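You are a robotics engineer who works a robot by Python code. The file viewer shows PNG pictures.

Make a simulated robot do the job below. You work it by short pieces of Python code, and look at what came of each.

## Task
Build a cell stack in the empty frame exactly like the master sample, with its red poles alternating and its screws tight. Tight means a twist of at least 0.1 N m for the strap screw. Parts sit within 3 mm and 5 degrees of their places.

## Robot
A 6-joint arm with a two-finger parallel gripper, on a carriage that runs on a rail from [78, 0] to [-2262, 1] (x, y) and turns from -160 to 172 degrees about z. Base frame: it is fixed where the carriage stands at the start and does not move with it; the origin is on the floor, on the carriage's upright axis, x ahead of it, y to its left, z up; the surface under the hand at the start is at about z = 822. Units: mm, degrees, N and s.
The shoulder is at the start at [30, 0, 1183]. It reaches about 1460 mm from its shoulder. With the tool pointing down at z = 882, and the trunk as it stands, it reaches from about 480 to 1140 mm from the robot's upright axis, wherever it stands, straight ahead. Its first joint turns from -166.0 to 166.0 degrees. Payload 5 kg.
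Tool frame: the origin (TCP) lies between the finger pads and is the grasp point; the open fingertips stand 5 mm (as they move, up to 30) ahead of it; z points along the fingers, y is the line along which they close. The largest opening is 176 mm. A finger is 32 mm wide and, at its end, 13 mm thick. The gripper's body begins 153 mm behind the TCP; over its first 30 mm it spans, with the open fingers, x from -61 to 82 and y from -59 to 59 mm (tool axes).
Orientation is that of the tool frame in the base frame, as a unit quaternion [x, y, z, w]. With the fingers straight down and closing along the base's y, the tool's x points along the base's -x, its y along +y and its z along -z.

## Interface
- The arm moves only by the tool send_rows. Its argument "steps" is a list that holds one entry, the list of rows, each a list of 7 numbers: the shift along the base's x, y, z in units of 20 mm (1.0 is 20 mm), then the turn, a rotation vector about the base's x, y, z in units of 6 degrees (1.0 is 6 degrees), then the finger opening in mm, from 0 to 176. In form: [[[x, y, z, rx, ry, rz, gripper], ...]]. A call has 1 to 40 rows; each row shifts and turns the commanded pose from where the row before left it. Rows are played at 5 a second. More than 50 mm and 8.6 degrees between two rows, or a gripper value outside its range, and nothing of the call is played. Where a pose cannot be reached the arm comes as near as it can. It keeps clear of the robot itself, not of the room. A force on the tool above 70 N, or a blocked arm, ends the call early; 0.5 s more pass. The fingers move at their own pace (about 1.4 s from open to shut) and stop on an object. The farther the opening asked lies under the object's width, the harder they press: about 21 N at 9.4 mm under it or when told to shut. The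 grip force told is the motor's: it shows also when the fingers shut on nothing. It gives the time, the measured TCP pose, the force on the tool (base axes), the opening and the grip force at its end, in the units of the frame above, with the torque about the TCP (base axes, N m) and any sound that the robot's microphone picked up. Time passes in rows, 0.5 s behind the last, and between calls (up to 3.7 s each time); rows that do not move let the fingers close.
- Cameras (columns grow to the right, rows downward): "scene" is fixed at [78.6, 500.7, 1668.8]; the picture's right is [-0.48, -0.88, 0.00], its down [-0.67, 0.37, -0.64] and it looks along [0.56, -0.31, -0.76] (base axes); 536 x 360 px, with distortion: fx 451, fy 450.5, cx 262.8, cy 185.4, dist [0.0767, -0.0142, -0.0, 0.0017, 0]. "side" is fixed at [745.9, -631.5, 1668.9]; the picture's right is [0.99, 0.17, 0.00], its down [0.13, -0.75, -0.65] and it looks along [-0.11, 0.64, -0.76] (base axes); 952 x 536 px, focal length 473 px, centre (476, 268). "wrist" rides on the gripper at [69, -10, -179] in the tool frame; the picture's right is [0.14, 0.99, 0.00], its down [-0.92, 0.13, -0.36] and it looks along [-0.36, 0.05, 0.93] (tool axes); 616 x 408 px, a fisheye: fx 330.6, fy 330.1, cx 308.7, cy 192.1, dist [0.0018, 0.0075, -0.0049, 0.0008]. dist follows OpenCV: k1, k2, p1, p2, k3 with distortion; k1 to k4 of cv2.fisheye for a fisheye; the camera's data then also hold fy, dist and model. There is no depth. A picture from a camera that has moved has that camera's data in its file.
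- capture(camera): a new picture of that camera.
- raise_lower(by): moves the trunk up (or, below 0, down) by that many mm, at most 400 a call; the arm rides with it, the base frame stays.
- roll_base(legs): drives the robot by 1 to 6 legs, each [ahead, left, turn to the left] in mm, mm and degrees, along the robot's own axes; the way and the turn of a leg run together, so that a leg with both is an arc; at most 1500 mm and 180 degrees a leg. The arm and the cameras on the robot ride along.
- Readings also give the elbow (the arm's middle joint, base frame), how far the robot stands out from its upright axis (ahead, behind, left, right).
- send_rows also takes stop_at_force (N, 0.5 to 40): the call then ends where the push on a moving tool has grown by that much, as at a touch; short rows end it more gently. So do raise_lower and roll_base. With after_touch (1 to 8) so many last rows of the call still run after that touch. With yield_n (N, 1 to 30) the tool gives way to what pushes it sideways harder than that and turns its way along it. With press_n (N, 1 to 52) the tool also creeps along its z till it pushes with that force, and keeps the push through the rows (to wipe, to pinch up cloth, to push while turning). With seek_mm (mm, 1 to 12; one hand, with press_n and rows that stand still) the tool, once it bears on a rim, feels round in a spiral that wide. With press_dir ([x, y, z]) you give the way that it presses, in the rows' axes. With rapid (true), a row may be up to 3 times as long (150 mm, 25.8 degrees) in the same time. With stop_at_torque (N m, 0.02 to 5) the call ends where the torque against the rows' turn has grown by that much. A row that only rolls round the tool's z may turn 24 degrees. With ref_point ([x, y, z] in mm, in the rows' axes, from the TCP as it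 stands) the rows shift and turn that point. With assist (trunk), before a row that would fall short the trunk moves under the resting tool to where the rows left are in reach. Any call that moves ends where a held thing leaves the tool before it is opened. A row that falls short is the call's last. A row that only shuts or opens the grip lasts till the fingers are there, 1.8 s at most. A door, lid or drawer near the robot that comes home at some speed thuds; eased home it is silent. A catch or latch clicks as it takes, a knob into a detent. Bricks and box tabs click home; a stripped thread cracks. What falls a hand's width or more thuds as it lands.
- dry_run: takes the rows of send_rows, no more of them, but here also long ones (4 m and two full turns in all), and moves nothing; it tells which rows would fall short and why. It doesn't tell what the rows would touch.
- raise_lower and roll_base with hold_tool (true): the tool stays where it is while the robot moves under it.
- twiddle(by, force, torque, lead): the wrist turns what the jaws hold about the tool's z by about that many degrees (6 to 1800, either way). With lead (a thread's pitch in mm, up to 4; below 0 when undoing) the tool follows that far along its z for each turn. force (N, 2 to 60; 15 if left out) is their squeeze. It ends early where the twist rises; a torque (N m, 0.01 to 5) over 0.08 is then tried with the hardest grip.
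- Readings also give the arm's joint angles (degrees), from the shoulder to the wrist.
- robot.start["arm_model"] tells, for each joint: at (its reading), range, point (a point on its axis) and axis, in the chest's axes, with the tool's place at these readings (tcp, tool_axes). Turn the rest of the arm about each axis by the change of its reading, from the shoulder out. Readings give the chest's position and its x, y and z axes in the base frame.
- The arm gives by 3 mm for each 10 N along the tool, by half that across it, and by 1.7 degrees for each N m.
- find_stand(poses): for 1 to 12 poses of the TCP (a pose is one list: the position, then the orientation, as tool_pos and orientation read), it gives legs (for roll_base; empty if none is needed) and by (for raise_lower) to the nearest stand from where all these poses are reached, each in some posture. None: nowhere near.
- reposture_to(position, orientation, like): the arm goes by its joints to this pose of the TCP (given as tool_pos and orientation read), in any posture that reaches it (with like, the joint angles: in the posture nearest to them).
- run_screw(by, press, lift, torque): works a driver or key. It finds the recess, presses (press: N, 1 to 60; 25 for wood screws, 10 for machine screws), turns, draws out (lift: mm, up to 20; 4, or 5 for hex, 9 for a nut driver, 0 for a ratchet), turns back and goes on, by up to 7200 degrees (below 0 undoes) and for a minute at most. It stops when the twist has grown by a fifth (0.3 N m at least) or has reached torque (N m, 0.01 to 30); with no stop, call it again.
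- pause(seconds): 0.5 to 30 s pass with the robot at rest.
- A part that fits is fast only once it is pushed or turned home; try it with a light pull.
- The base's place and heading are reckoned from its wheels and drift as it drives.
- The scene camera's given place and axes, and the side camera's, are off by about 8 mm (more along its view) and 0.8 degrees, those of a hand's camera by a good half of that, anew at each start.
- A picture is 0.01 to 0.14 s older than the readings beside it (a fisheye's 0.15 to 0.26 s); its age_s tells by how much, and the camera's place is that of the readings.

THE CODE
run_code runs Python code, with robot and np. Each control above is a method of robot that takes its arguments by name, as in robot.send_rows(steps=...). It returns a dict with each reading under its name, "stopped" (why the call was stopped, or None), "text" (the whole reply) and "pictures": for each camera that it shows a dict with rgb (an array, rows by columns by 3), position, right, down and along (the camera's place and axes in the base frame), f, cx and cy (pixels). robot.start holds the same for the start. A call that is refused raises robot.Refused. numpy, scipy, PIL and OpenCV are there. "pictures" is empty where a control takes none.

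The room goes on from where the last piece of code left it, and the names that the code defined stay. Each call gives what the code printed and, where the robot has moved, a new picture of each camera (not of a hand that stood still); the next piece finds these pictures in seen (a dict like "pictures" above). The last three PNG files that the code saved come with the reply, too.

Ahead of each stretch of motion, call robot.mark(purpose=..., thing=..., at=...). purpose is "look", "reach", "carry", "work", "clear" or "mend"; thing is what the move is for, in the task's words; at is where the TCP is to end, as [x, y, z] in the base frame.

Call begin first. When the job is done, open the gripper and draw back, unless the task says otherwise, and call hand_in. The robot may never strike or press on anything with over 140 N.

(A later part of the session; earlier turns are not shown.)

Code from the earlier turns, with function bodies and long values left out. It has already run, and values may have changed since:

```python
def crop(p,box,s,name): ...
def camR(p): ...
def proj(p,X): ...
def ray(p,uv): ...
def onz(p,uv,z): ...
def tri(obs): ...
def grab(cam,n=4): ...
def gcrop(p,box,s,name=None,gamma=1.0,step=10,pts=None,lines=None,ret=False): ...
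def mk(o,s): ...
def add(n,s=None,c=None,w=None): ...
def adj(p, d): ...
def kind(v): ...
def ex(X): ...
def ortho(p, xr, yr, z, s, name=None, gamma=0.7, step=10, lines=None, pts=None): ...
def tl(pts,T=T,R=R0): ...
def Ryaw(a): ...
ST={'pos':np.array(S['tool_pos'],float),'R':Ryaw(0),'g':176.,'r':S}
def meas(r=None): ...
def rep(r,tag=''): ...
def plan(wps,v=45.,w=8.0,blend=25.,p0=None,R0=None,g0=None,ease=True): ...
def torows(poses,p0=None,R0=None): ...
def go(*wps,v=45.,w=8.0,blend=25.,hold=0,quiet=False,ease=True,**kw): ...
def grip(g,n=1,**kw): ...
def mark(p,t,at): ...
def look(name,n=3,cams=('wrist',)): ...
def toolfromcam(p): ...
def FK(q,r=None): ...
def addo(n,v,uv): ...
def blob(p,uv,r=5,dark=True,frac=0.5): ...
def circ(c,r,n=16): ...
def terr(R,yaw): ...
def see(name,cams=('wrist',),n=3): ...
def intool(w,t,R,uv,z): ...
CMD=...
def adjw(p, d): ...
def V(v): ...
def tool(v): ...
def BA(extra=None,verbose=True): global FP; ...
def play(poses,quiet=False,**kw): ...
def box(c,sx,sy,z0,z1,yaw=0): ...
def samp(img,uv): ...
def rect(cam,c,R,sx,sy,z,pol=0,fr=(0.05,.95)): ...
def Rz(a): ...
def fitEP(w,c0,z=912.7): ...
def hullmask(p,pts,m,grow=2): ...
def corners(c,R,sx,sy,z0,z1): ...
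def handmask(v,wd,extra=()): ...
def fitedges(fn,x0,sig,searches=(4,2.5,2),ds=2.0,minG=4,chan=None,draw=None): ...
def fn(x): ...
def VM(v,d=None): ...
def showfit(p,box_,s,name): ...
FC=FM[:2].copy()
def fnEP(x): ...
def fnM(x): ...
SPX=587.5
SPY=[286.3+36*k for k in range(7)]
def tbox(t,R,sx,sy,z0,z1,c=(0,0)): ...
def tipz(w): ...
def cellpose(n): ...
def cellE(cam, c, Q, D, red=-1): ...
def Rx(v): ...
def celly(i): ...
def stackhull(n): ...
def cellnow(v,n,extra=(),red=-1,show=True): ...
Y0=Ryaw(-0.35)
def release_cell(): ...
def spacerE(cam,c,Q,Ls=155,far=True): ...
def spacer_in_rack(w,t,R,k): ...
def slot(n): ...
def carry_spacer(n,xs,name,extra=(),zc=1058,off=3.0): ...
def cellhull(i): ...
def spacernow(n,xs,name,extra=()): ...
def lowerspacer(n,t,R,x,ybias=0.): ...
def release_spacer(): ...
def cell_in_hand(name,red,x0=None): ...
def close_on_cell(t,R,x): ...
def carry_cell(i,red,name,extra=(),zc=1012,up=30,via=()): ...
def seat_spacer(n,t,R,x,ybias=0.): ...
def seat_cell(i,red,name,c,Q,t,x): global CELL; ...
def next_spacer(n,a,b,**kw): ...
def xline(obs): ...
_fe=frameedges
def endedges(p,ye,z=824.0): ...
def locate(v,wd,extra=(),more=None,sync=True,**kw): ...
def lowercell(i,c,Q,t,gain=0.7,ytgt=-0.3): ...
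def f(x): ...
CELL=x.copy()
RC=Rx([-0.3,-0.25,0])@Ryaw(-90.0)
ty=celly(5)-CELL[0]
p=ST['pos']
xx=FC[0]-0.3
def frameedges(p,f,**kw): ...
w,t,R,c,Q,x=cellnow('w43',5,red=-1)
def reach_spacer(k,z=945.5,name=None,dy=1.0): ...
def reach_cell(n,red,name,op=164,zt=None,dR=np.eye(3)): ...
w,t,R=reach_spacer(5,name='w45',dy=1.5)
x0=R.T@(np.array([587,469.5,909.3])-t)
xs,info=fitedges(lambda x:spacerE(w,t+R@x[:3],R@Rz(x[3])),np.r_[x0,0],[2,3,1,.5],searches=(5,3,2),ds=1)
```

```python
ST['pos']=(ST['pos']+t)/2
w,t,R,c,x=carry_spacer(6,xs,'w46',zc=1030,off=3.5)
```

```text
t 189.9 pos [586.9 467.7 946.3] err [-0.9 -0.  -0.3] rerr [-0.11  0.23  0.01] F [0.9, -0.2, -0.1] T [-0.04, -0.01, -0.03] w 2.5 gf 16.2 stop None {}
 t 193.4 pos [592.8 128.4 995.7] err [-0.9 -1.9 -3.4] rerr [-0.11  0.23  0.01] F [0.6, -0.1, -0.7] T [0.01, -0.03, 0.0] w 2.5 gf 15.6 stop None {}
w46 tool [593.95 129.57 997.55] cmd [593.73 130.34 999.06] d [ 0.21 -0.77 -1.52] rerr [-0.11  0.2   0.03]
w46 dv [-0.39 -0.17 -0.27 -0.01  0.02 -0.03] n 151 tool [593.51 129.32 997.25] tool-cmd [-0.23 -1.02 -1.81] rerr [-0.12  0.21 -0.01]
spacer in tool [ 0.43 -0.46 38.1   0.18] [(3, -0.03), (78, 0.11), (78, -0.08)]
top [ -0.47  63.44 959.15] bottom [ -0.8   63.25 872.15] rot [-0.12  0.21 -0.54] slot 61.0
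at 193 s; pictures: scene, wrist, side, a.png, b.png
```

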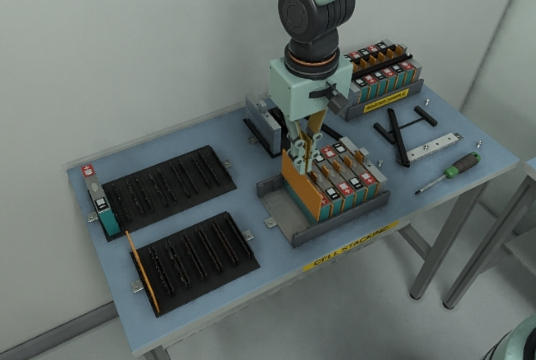

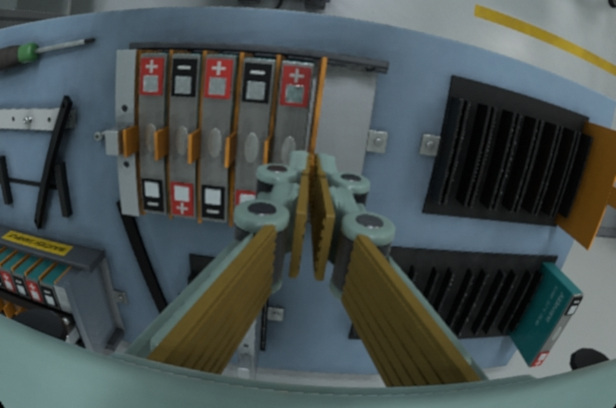

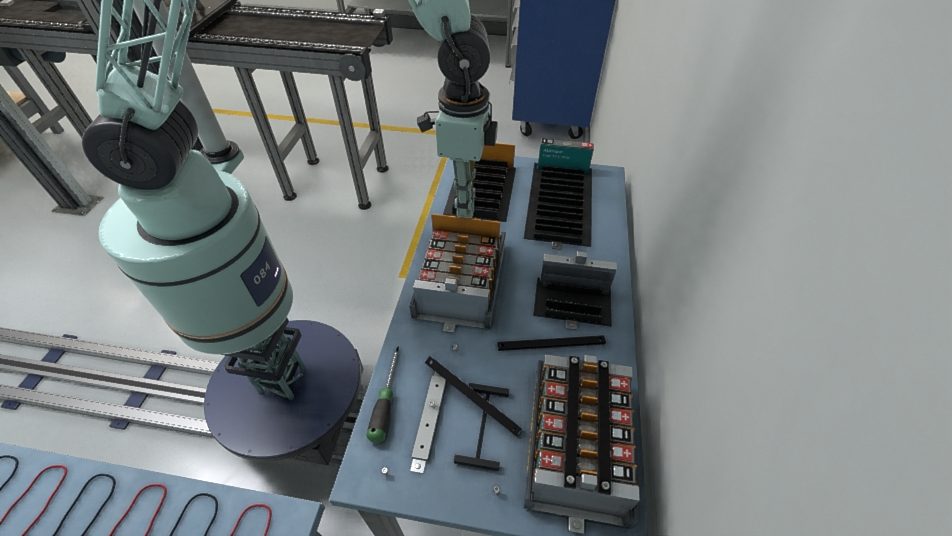

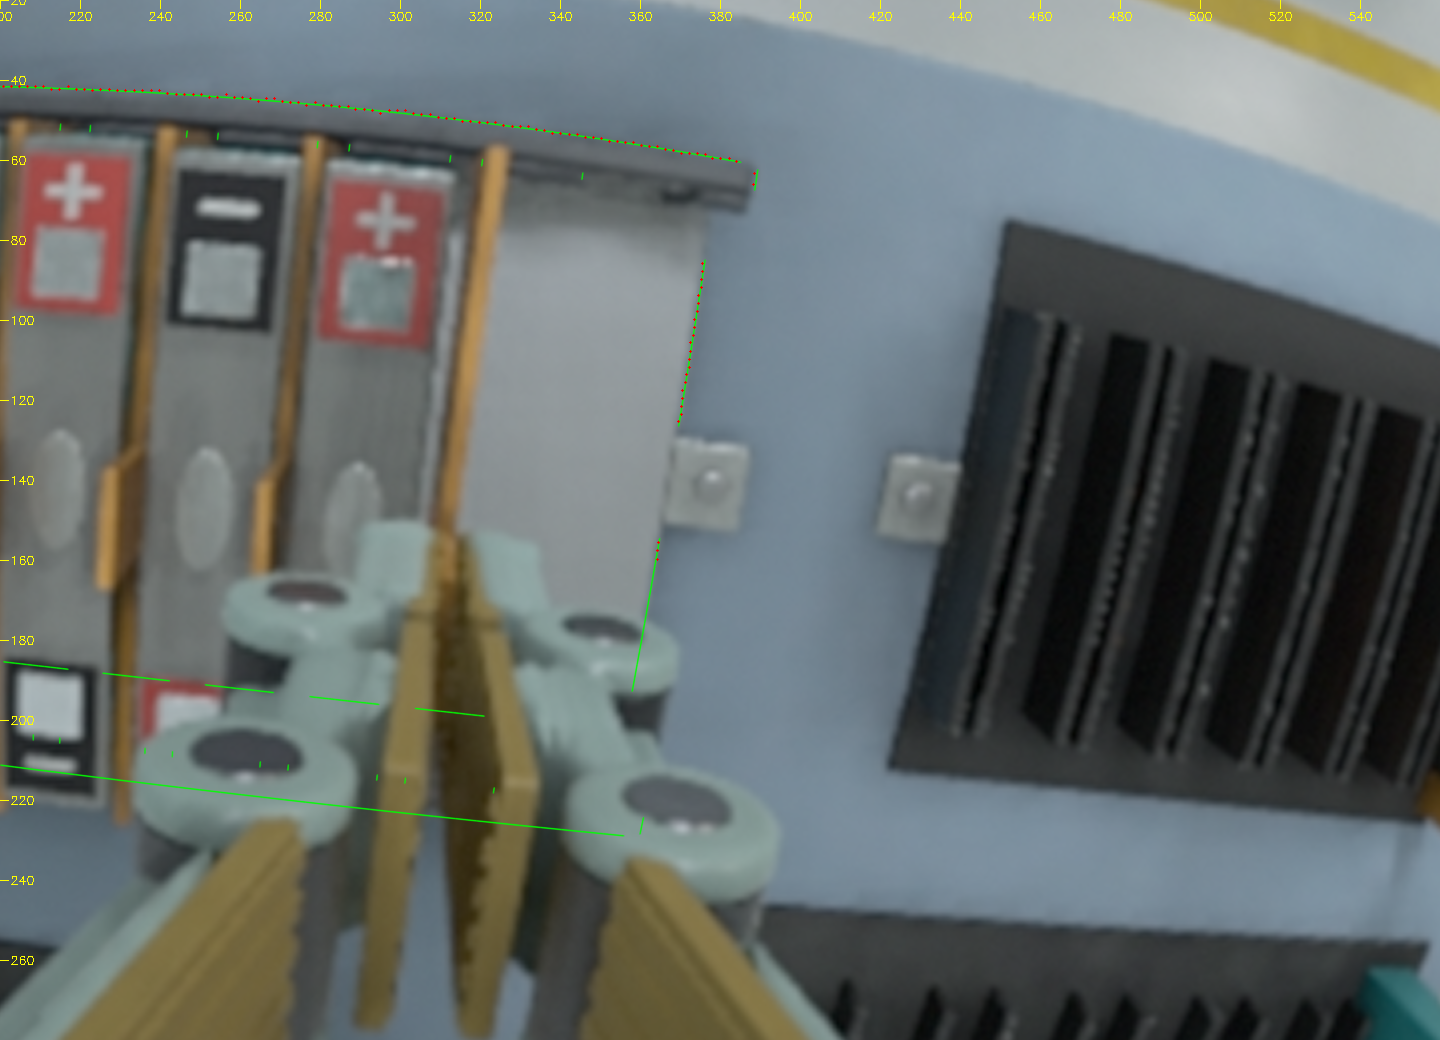

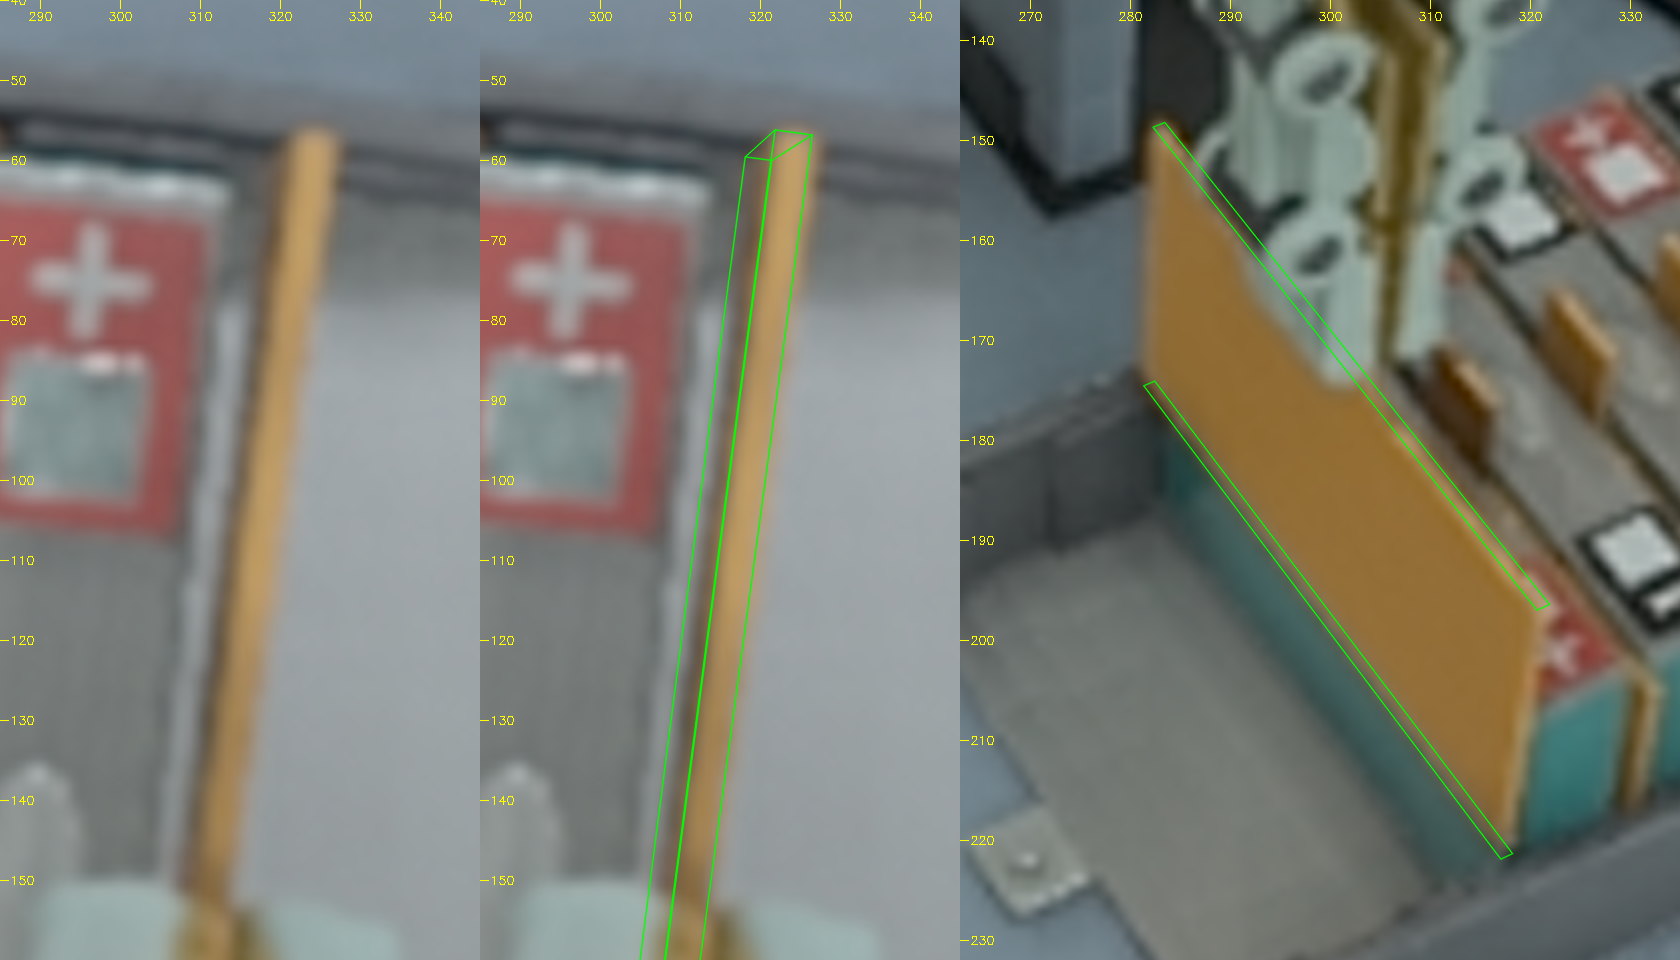

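```python
def lowerspacer(n,t,R,x,ybias=0.):
    b=t+R@[x[0],0,x[2]+45]; d=np.array([FC[0]-b[0],slot(n)+ybias-b[1],0]); H=t[2]-x[2]-87-823; ye=terr(R,0)[2]; print('corr',d.round(2),'H',H,'yaw',ye)
    p=ST['pos']+d; Rn=Rz(-ye if abs(ye)>0.2 else 0)@ST['R']
    return go((p+[0,0,-2],Rn,None,2.0),(p+[0,0,-H+4],None,None,5),(p+[0,0,-H-4],None,None,2),blend=1,ease=False,stop_at_force=5)
seat_spacer(6,t,R,x,ybias=0.2)
release_spacer()
w,t,R,x=reach_cell('F',+1,'w47')
assert np.abs(x[3:]).max()<1.2 and abs(x[1])<4 and abs(x[0]+5.4)<4
ST['pos']=(ST['pos']+t)/2
CELL=close_on_cell(t,R,x)
assert 146<ST['r']['width']<149.5
RC=Rx([-0.2,-0.25,0])@Ryaw(-89.9)
def carry_cell(i,red,name,extra=(),zc=1012,up=30,via=()):
    ty=celly(i)-CELL[0]; mark('carry','cell',[FC[0],ty,908]); p=ST['pos']; xx=FC[0]-0.3
    d=np.array([xx,ty+25,0])-p; d[2]=0; u=d/np.linalg.norm(d)
    go((p+[0,0,up],None,None,12),(np.r_[(p+u*10)[:2],zc],),*via,([xx,ty+25,zc],RC),([xx,ty+7,985],None,None,25),([xx,ty+4.8,958],None,None,12),v=38,blend=25,hold=3)
    see(name); CMD[name]=ST['pos'].copy()
    return cellnow(name,i,extra,red)
w,t,R,c,Q,x=carry_cell(6,1,'w48',zc=1000,up=35,via=[([790,420,1005],)])
```

```text
corr [ 0.64 -2.61  0.  ] H 49.149015236699256 yaw -0.36
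 t 197.0 pos [592.6 126.3 947.2] err [-1.6 -0.6 -1. ] rerr [-0.    0.11 -0.47] F [0.3, -0.1, 0.9] T [-0.03, -0.01, 0.06] w 2.5 gf 15.6 stop stopped in row 15: the force on the tool changed by as much as was asked; the commanded pose now lies on the row's line, as far along as the tool got {}
seat dz -0.2622326366126799
 t 197.6 pos [592.5 126.4 947.2] err [-1.7 -0.5 -1. ] rerr [-0.    0.11 -0.47] F [-0.4, -0.3, -0.3] T [0.01, 0.01, -0.02] w 9.8 gf 0.1 stop None {}
yaw -89.16620440483399 grasp [807.02100629 529.33377284 908.12890106]
 t 202.0 pos [807.5 528.3 907.9] err [ 0.5 -1.  -0.2] rerr [ 0.08  0.24 -0.31] F [0.5, 0.1, -0.4] T [-0.03, -0.01, -0.01] w 164.2 gf 0.1 stop None {}
w47 tool [806.74 528.39 908.01] cmd [807.02 529.33 908.13] d [-0.29 -0.94 -0.11] rerr [ 0.17  0.46 -0.32]
cell in tool [-4.05  0.57 -3.85 -1.68 -1.39 -0.11] n 372 res [0.16, -0.16, 0.32, -0.24, -1.6, -0.0, -0.07, -0.25, -0.04, 0.26, -0.04, 0.0, 0.06, 0.01, 0.18, 0.17]
Traceback (most recent call last):
  File "code69", line 9, in <module>
    assert np.abs(x[3:]).max()<1.2 and abs(x[1])<4 and abs(x[0]+5.4)<4
           ^^^^^^^^^^^^^^^^^^^^^^^^^^^^^^^^^^^^^^^^^^^^^^^^^^^^^^^^^^^
AssertionError
at 202 s; pictures: scene, wrist, side, a.png
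```

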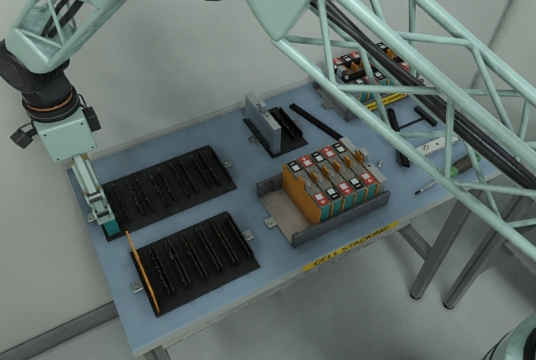

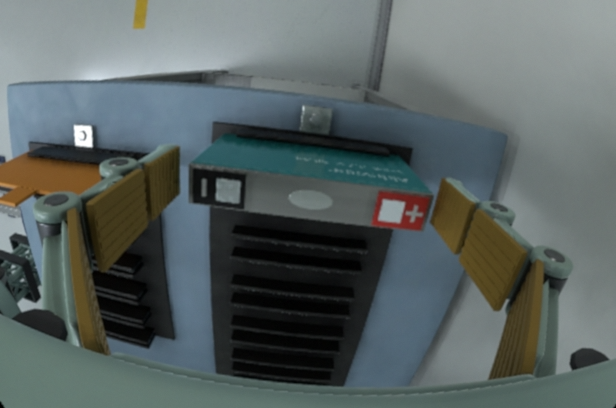

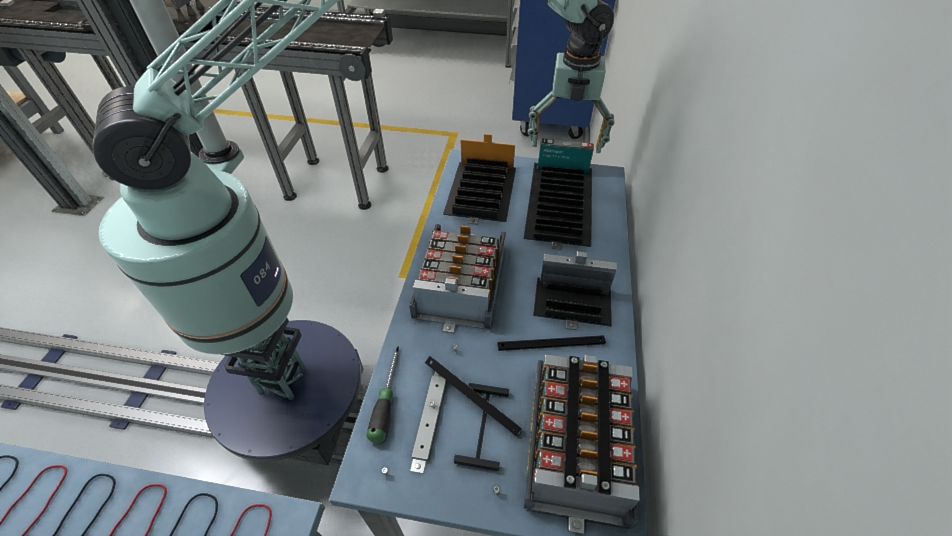

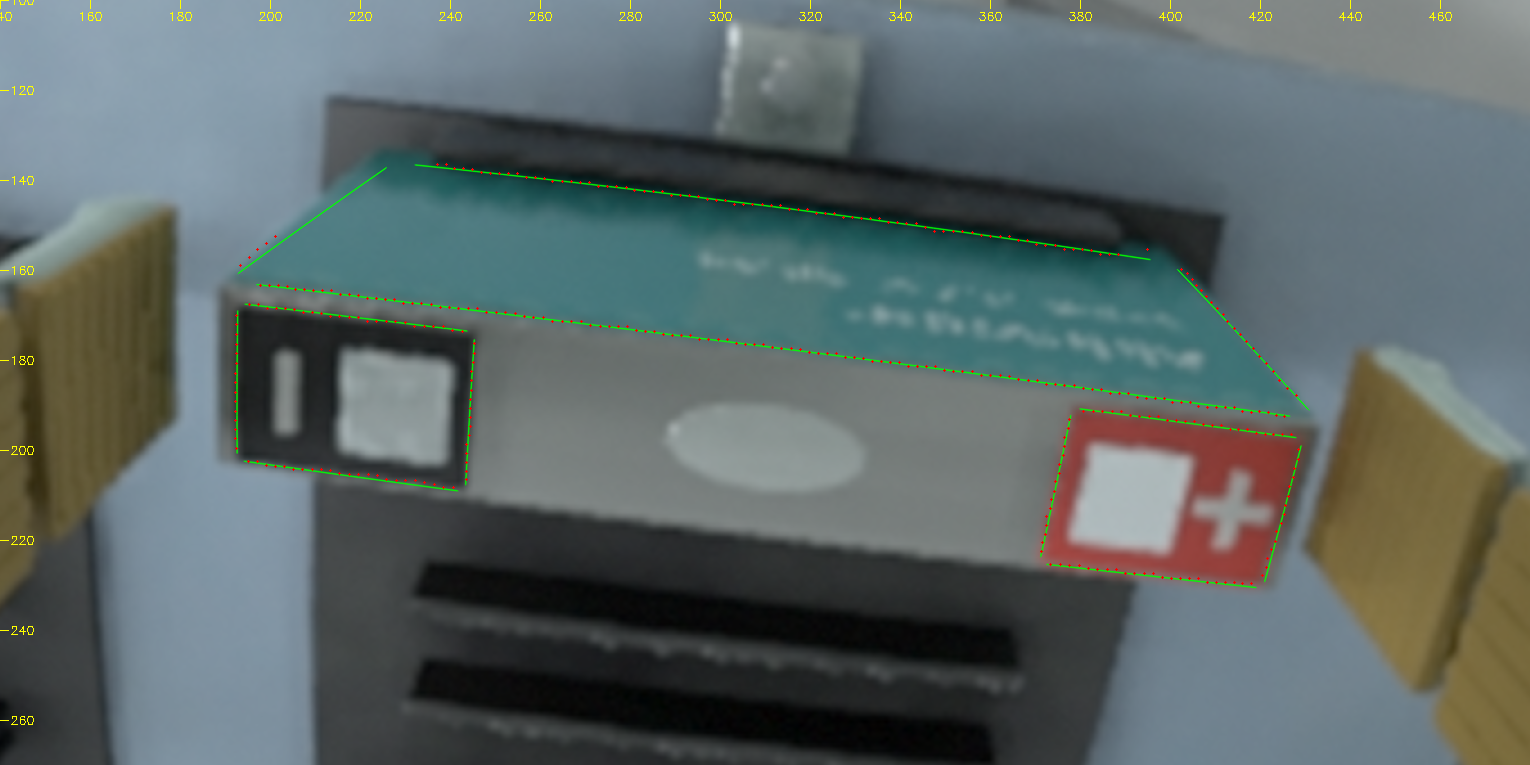

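```python
x[3:5]=0
ST['pos']=(ST['pos']+t)/2
CELL=close_on_cell(t,R,x)
assert 146<ST['r']['width']<149.5
RC=Rx([-0.2,-0.35,0])@Ryaw(-89.6)
def carry_cell(i,red,name,extra=(),zc=1012,up=30,via=()):
    ty=celly(i)-CELL[0]; mark('carry','cell',[FC[0],ty,908]); p=ST['pos']; xx=FC[0]-0.3
    d=np.array([xx,ty+25,0])-p; d[2]=0; u=d/np.linalg.norm(d)
    go((p+[0,0,up],None,None,12),(np.r_[(p+u*10)[:2],zc],),*via,([xx,ty+25,zc],RC),([xx,ty+7,985],None,None,25),([xx,ty+4.8,958],None,None,12),v=38,blend=25,hold=3)
    see(name); CMD[name]=ST['pos'].copy()
    return cellnow(name,i,extra,red)
w,t,R,c,Q,x=carry_cell(6,1,'w48',zc=1003,up=35,via=[([775,440,1005],)])
```

```text
t 203.1 pos [808.2 529.9 907.4] err [ 0.8 -0.3 -0.7] rerr [ 0.16  0.16 -0.14] F [1.3, -0.3, 0.0] T [0.0, -0.13, -0.05] w 148.3 gf 20.8 stop None {}
 t 207.8 pos [592.1 153.2 956.2] err [-1.   1.4 -1.8] rerr [ 0.2   0.03 -0.08] F [-0.2, -0.1, -7.3] T [0.05, -0.01, 0.02] w 148.0 gf 20.9 stop None {}
w48 tool [592.62 152.23 958.08] cmd [593.1  151.79 958.  ] d [-0.48  0.44  0.08] rerr [0.18 0.07 0.05]
w48 dv [ 0.31  0.98  0.3   0.03 -0.    0.08] n 84 tool [593.05 153.32 958.34] tool-cmd [-0.05  1.53  0.34] rerr [0.21 0.07 0.14]
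cell in tool [-4.81 -0.1  -3.91 -0.24  0.12  0.89] n 387
top [ -0.43  83.17 962.25] bottom [  0.37  83.37 874.25] rot [ 0.13 -0.52 -0.35]
at 208 s; pictures: scene, wrist, side, a.png
```

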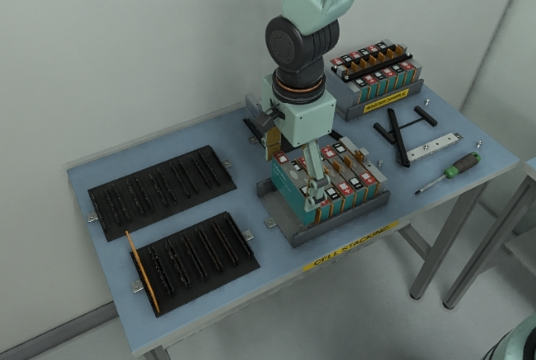

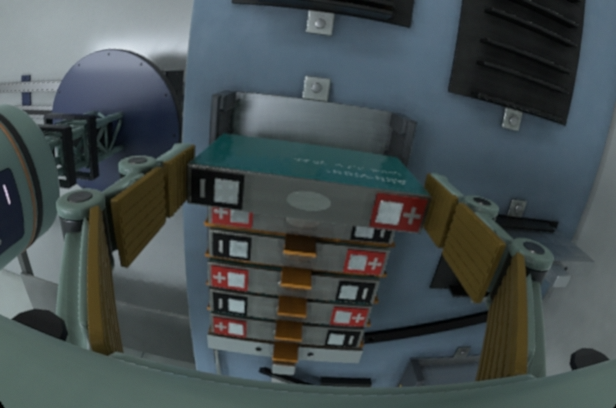

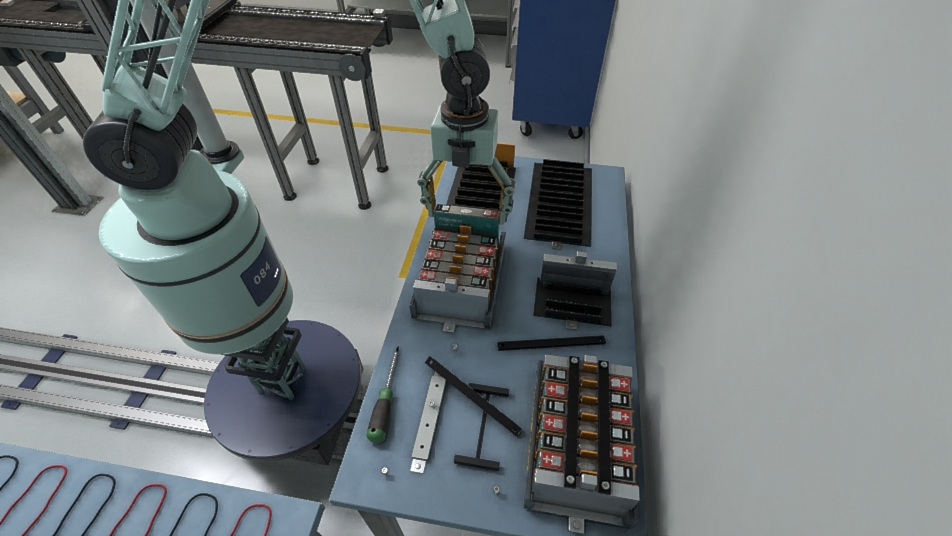

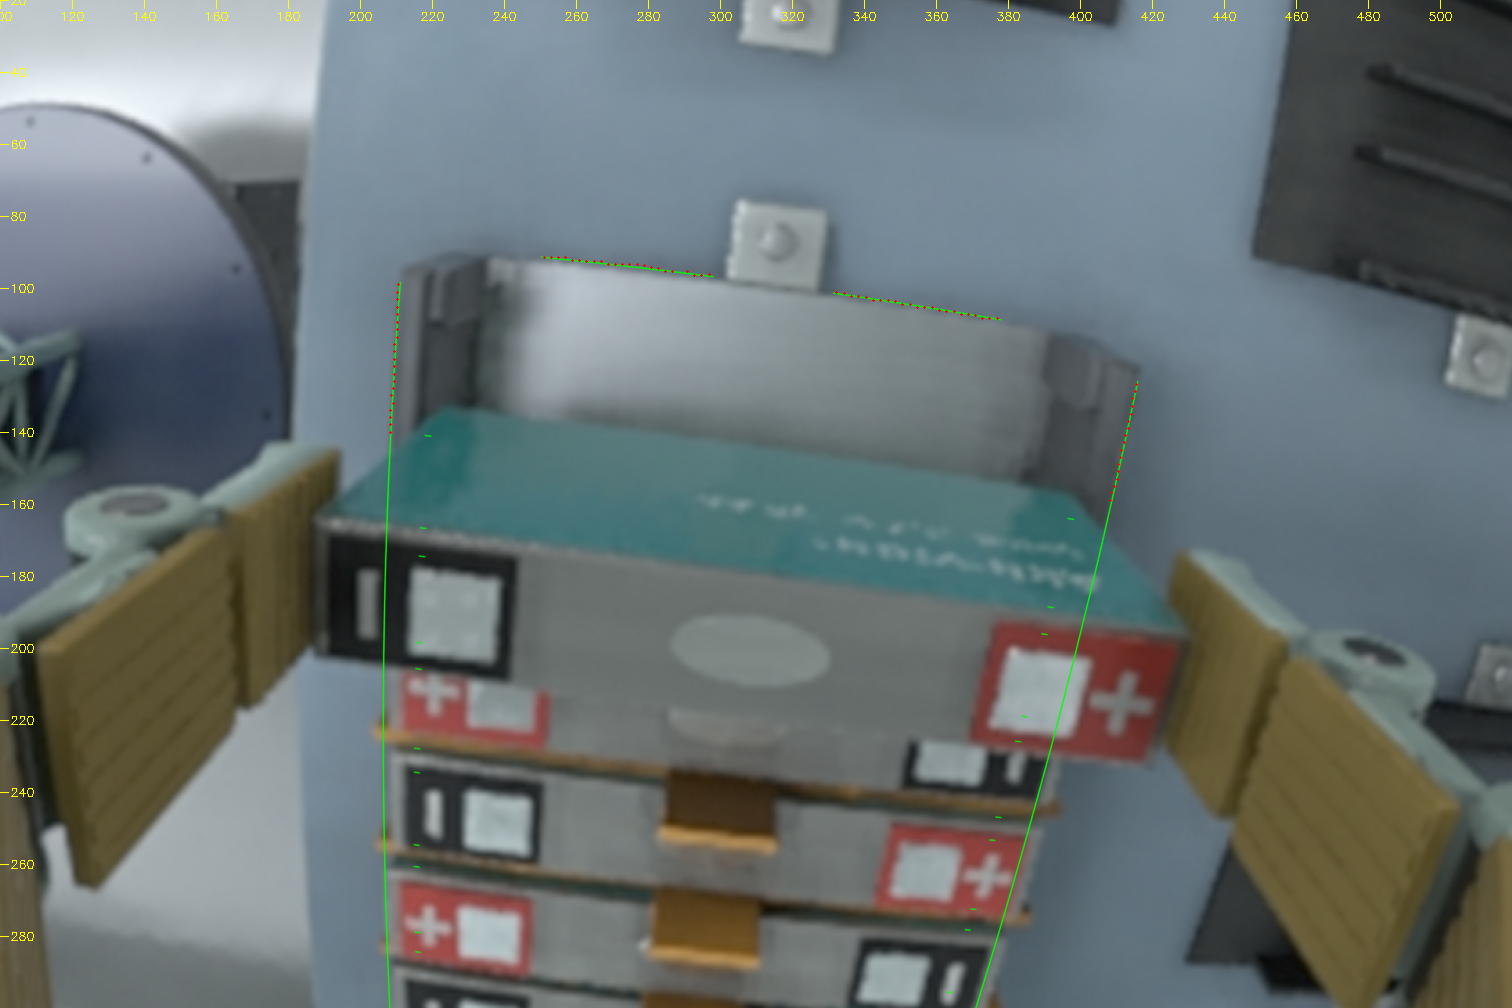

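```python
import inspect
seat_cell(6,1,'w49',c,Q,t,x)
```

```text
corr [ 0.23 -7.17  0.  ] [-0.091  0.364  0.245]
 t 211.6 pos [592.3 146.2 909.1] err [-1.   0.4 -1. ] rerr [ 0.05  0.23 -0.16] F [0.8, -0.3, -6.4] T [0.01, 0.1, 0.02] w 148.0 gf 20.5 stop stopped in row 16: the force on the tool changed by as much as was asked; the commanded pose now lies on the row's line, as far along as the tool got {}
w49 tool [592.82 144.66 909.83] cmd [593.3  145.85 910.1 ] d [-0.47 -1.19 -0.27] rerr [-0.01  0.17 -0.15]
w49 dv [-0.08  0.8   0.03  0.02  0.01  0.14] n 95 tool [592.87 145.55 909.83] tool-cmd [-0.43 -0.3  -0.27] rerr [ 0.01  0.19 -0.  ]
cell in tool [-4.95 -0.1  -3.96 -0.28  0.36  0.84] n 364
top [ -0.56  75.29 913.81] bottom [ -0.44  75.41 825.81] rot [ 0.08 -0.08 -0.2 ]
at 212 s; pictures: scene, wrist, side, a.png
```

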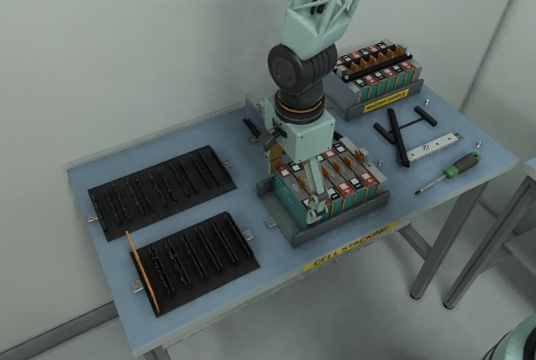

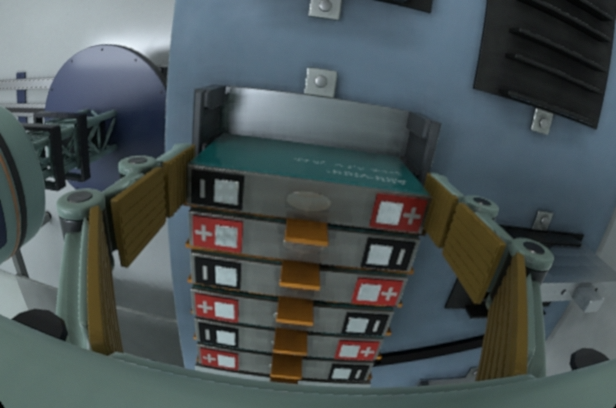

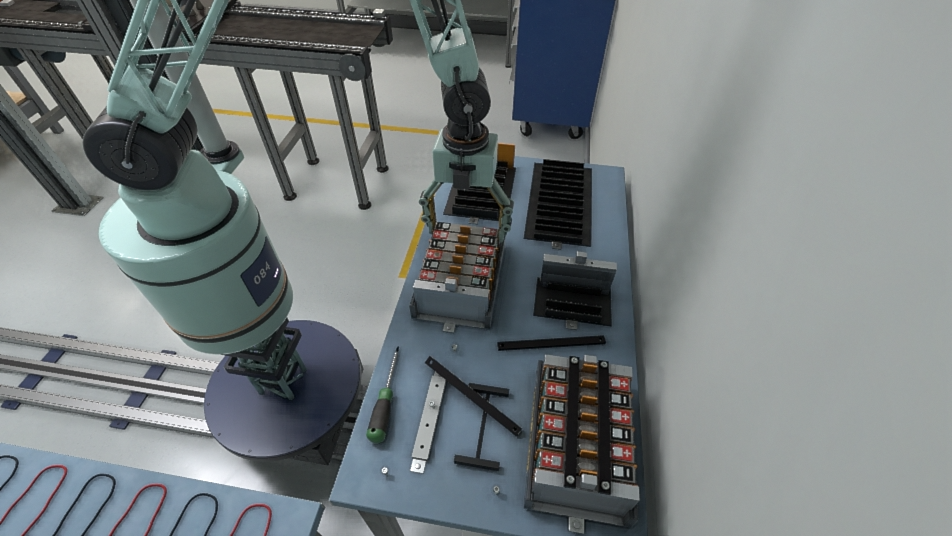

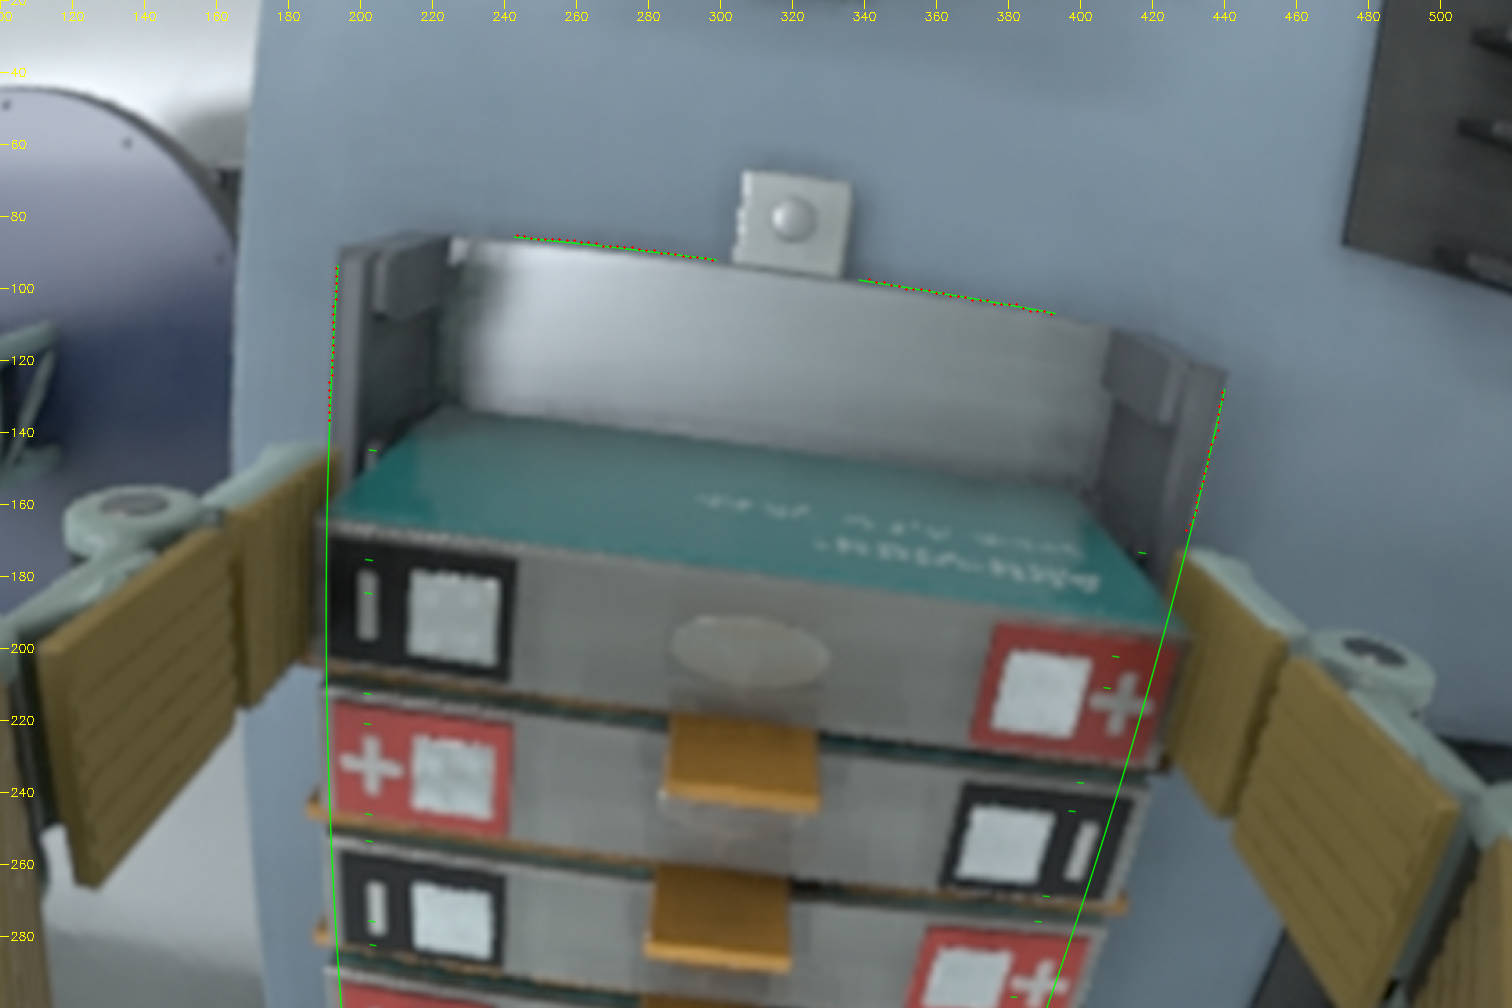

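```python
release_cell()
```

```text
t 212.9 pos [591.5 144.6 907.6] err [-1.5 -1.  -1.3] rerr [ 0.05  0.07 -0.08] F [-0.6, 0.1, -0.1] T [0.03, 0.0, 0.0] w 161.7 gf 0.1 stop None {}
at 213 s; pictures: scene, wrist, side
```

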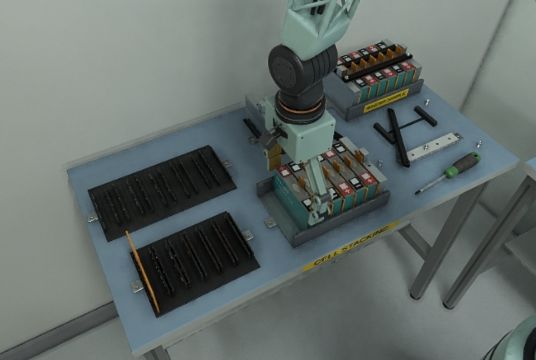

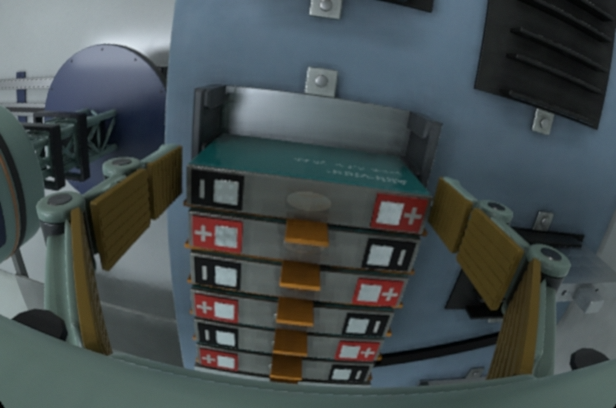

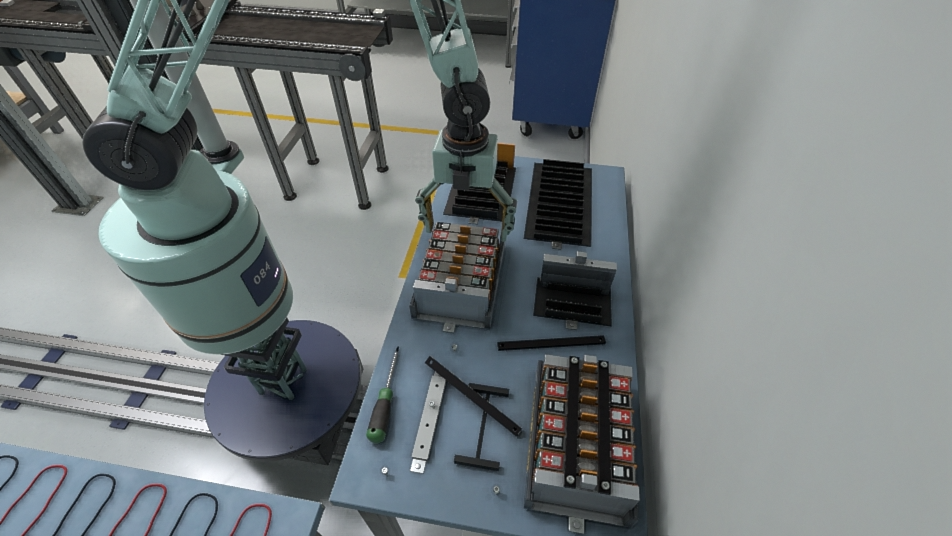

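```python
Y0=Ryaw(-0.1)
g=np.array([852.8,82.0,946.0]); mark('reach','end plate',g); p=ST['pos']
go((p+[0,0,45],None,162,25),([p[0]+12,p[1]-2,995],Ryaw(-87),162,30),([p[0]+75,p[1]-15,998],Ryaw(-68),162),([g[0],g[1],996],Y0,30),(g,None,30,18),v=45,blend=25,hold=3)
w,t,R=see('w50')
x,info=fitEP(w,(852.8,82.0)); print(x.round(2),info); showfit(w,(200,20,420,330),3.5,'a.png')
print(R.T@(x[:3]-t))
```

```text
t 217.2 pos [853.   83.4 945.8] err [ 0.2  1.4 -0.2] rerr [-0.34 -0.11 -0.13] F [-0.7, 0.5, -0.2] T [-0.02, 0.01, -0.02] w 30.0 gf 0.0 stop None {}
w50 tool [853.48  82.86 946.06] cmd [852.8  82.  946. ] d [0.68 0.86 0.06] rerr [-0.46  0.06 -0.23]
[853.38  82.   911.99  -0.03  20.17] [(96, 0.0), (11, 0.02), (81, 0.0), (14, 0.01)]
[ 0.06143806 -0.58416628 34.07560412]
at 217 s; pictures: scene, wrist, side, a.png
```

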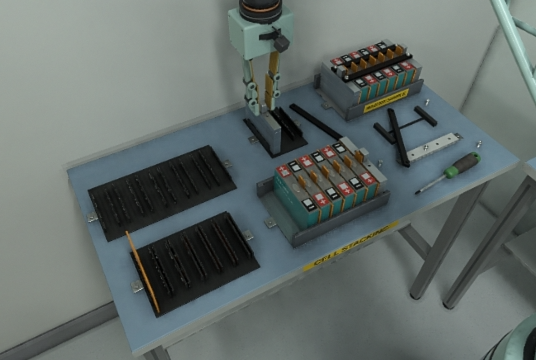

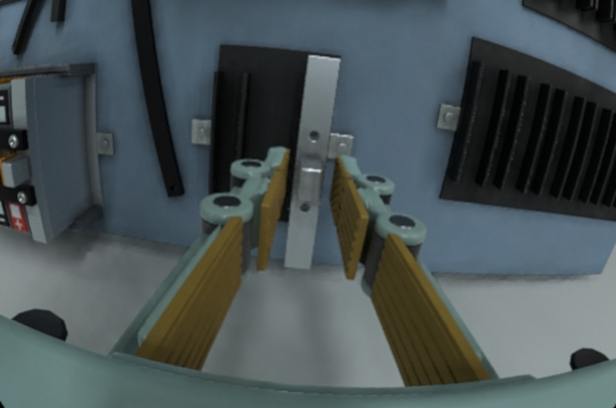

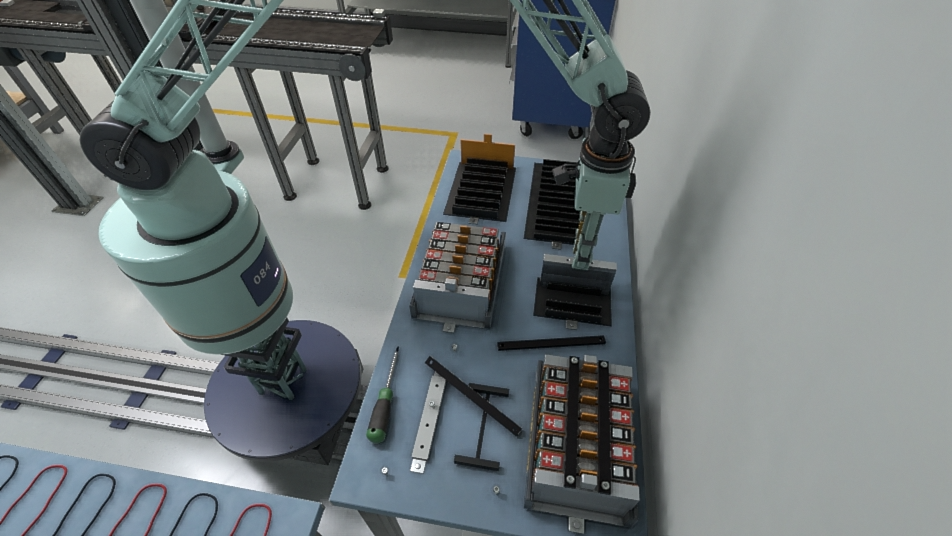

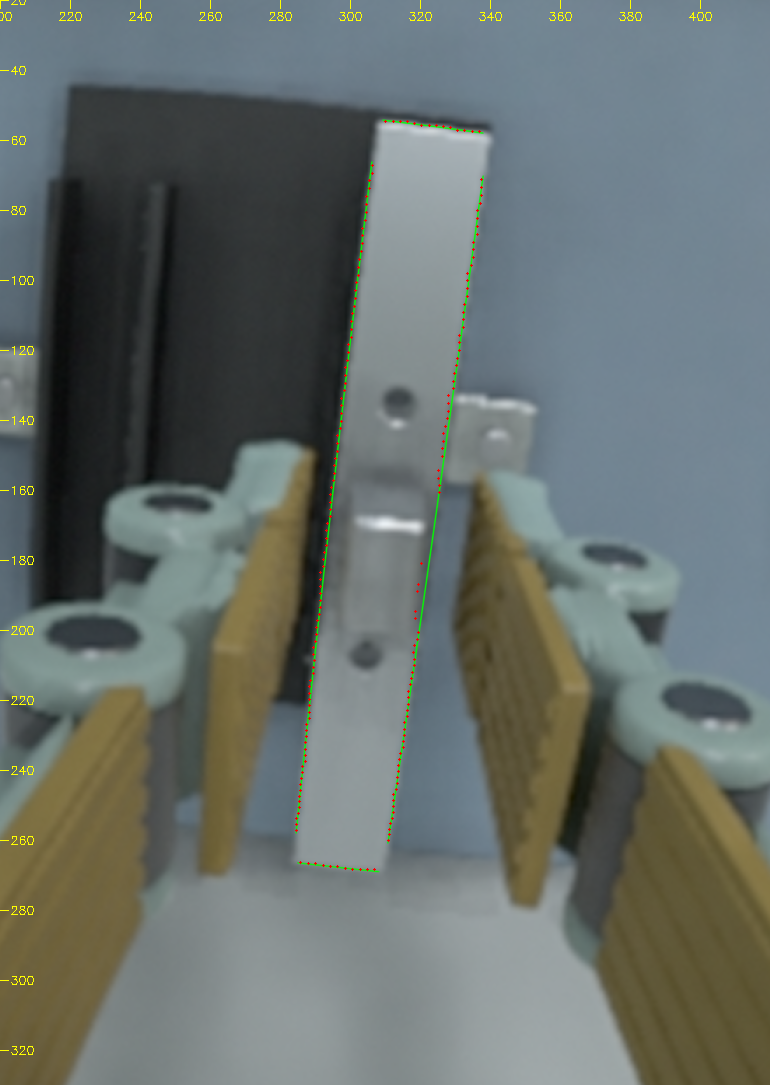

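```python
grip(0,2)
yE=FC[1]+103.4
mark('carry','end plate',[FC[0],yE,947]); p=ST['pos']
go((p+[0,0,35],None,None,15),([p[0]-3,p[1]+12,1015],),([775,FC[1]+124,1015],),([FC[0]+25,FC[1]+114,1013],),([FC[0],yE+2.5,1000],None,None,14),v=45,blend=20,hold=3)
def epnow(name):
    w,t,R=see(name,('wrist','scene'))
    w,t,R=locate(name,14,cellhull(6)+[corners(t,R,158,22,33,125)],floor=(0,0))
    showfit(w,(200,20,560,300),3.6,'a.png'); w['mask']=None
    x,info=fitedges(lambda x:rect(w,t+R@x[:3],R@np.diag([-1,1,-1])@Rz(x[3]),156,20.1,0,1),[0,0,34,0],[2,2,1,1],searches=(4,2.5,2))
    print('EP in tool',x.round(2),info); showfit(w,(260,30,380,290),4,'b.png'); c=t+R@x[:3]; o=np.r_[FC,0]
    print('top',(c-o).round(2),'bottom',(c+R@[0,0,90]-o).round(2),'rot',terr(R,0),x[3])
    return w,t,R,c,x
w,t,R,c,x=epnow('w51')
```

```text
t 218.2 pos [853.   83.4 945.9] err [ 0.2  1.4 -0.1] rerr [-0.23 -0.11 -0.13] F [0.8, 0.2, 0.4] T [0.05, 0.05, 0.01] w 13.9 gf 20.3 stop None {}
 t 221.5 pos [592.6 170.2 998.7] err [-0.8 -1.  -1.3] rerr [ 0.    0.   -0.01] F [0.4, -0.9, -7.5] T [0.02, -0.04, -0.02] w 13.9 gf 20.5 stop None {}
w51 tool [593.85 170.9  999.36] cmd [ 593.4   171.24 1000.  ] d [ 0.45 -0.34 -0.64] rerr [-0.09  0.02  0.  ]
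w51 dv [-0.93 -0.    0.05 -0.    0.03 -0.04] n 102 tool [592.82 170.84 999.37] tool-cmd [-0.58 -0.4  -0.63] rerr [-0.09  0.05 -0.04]
EP in tool [ 0.07 -0.1  34.31 -0.  ] [(39, -0.1), (11, 0.05), (69, -0.07), (14, 0.02)]
top [ -0.68 105.34 965.06] bottom [ -0.77 105.2  875.06] rot [-0.09  0.05 -0.14] -0.0005103053193125682
at 222 s; pictures: scene, wrist, side, a.png, b.png
```

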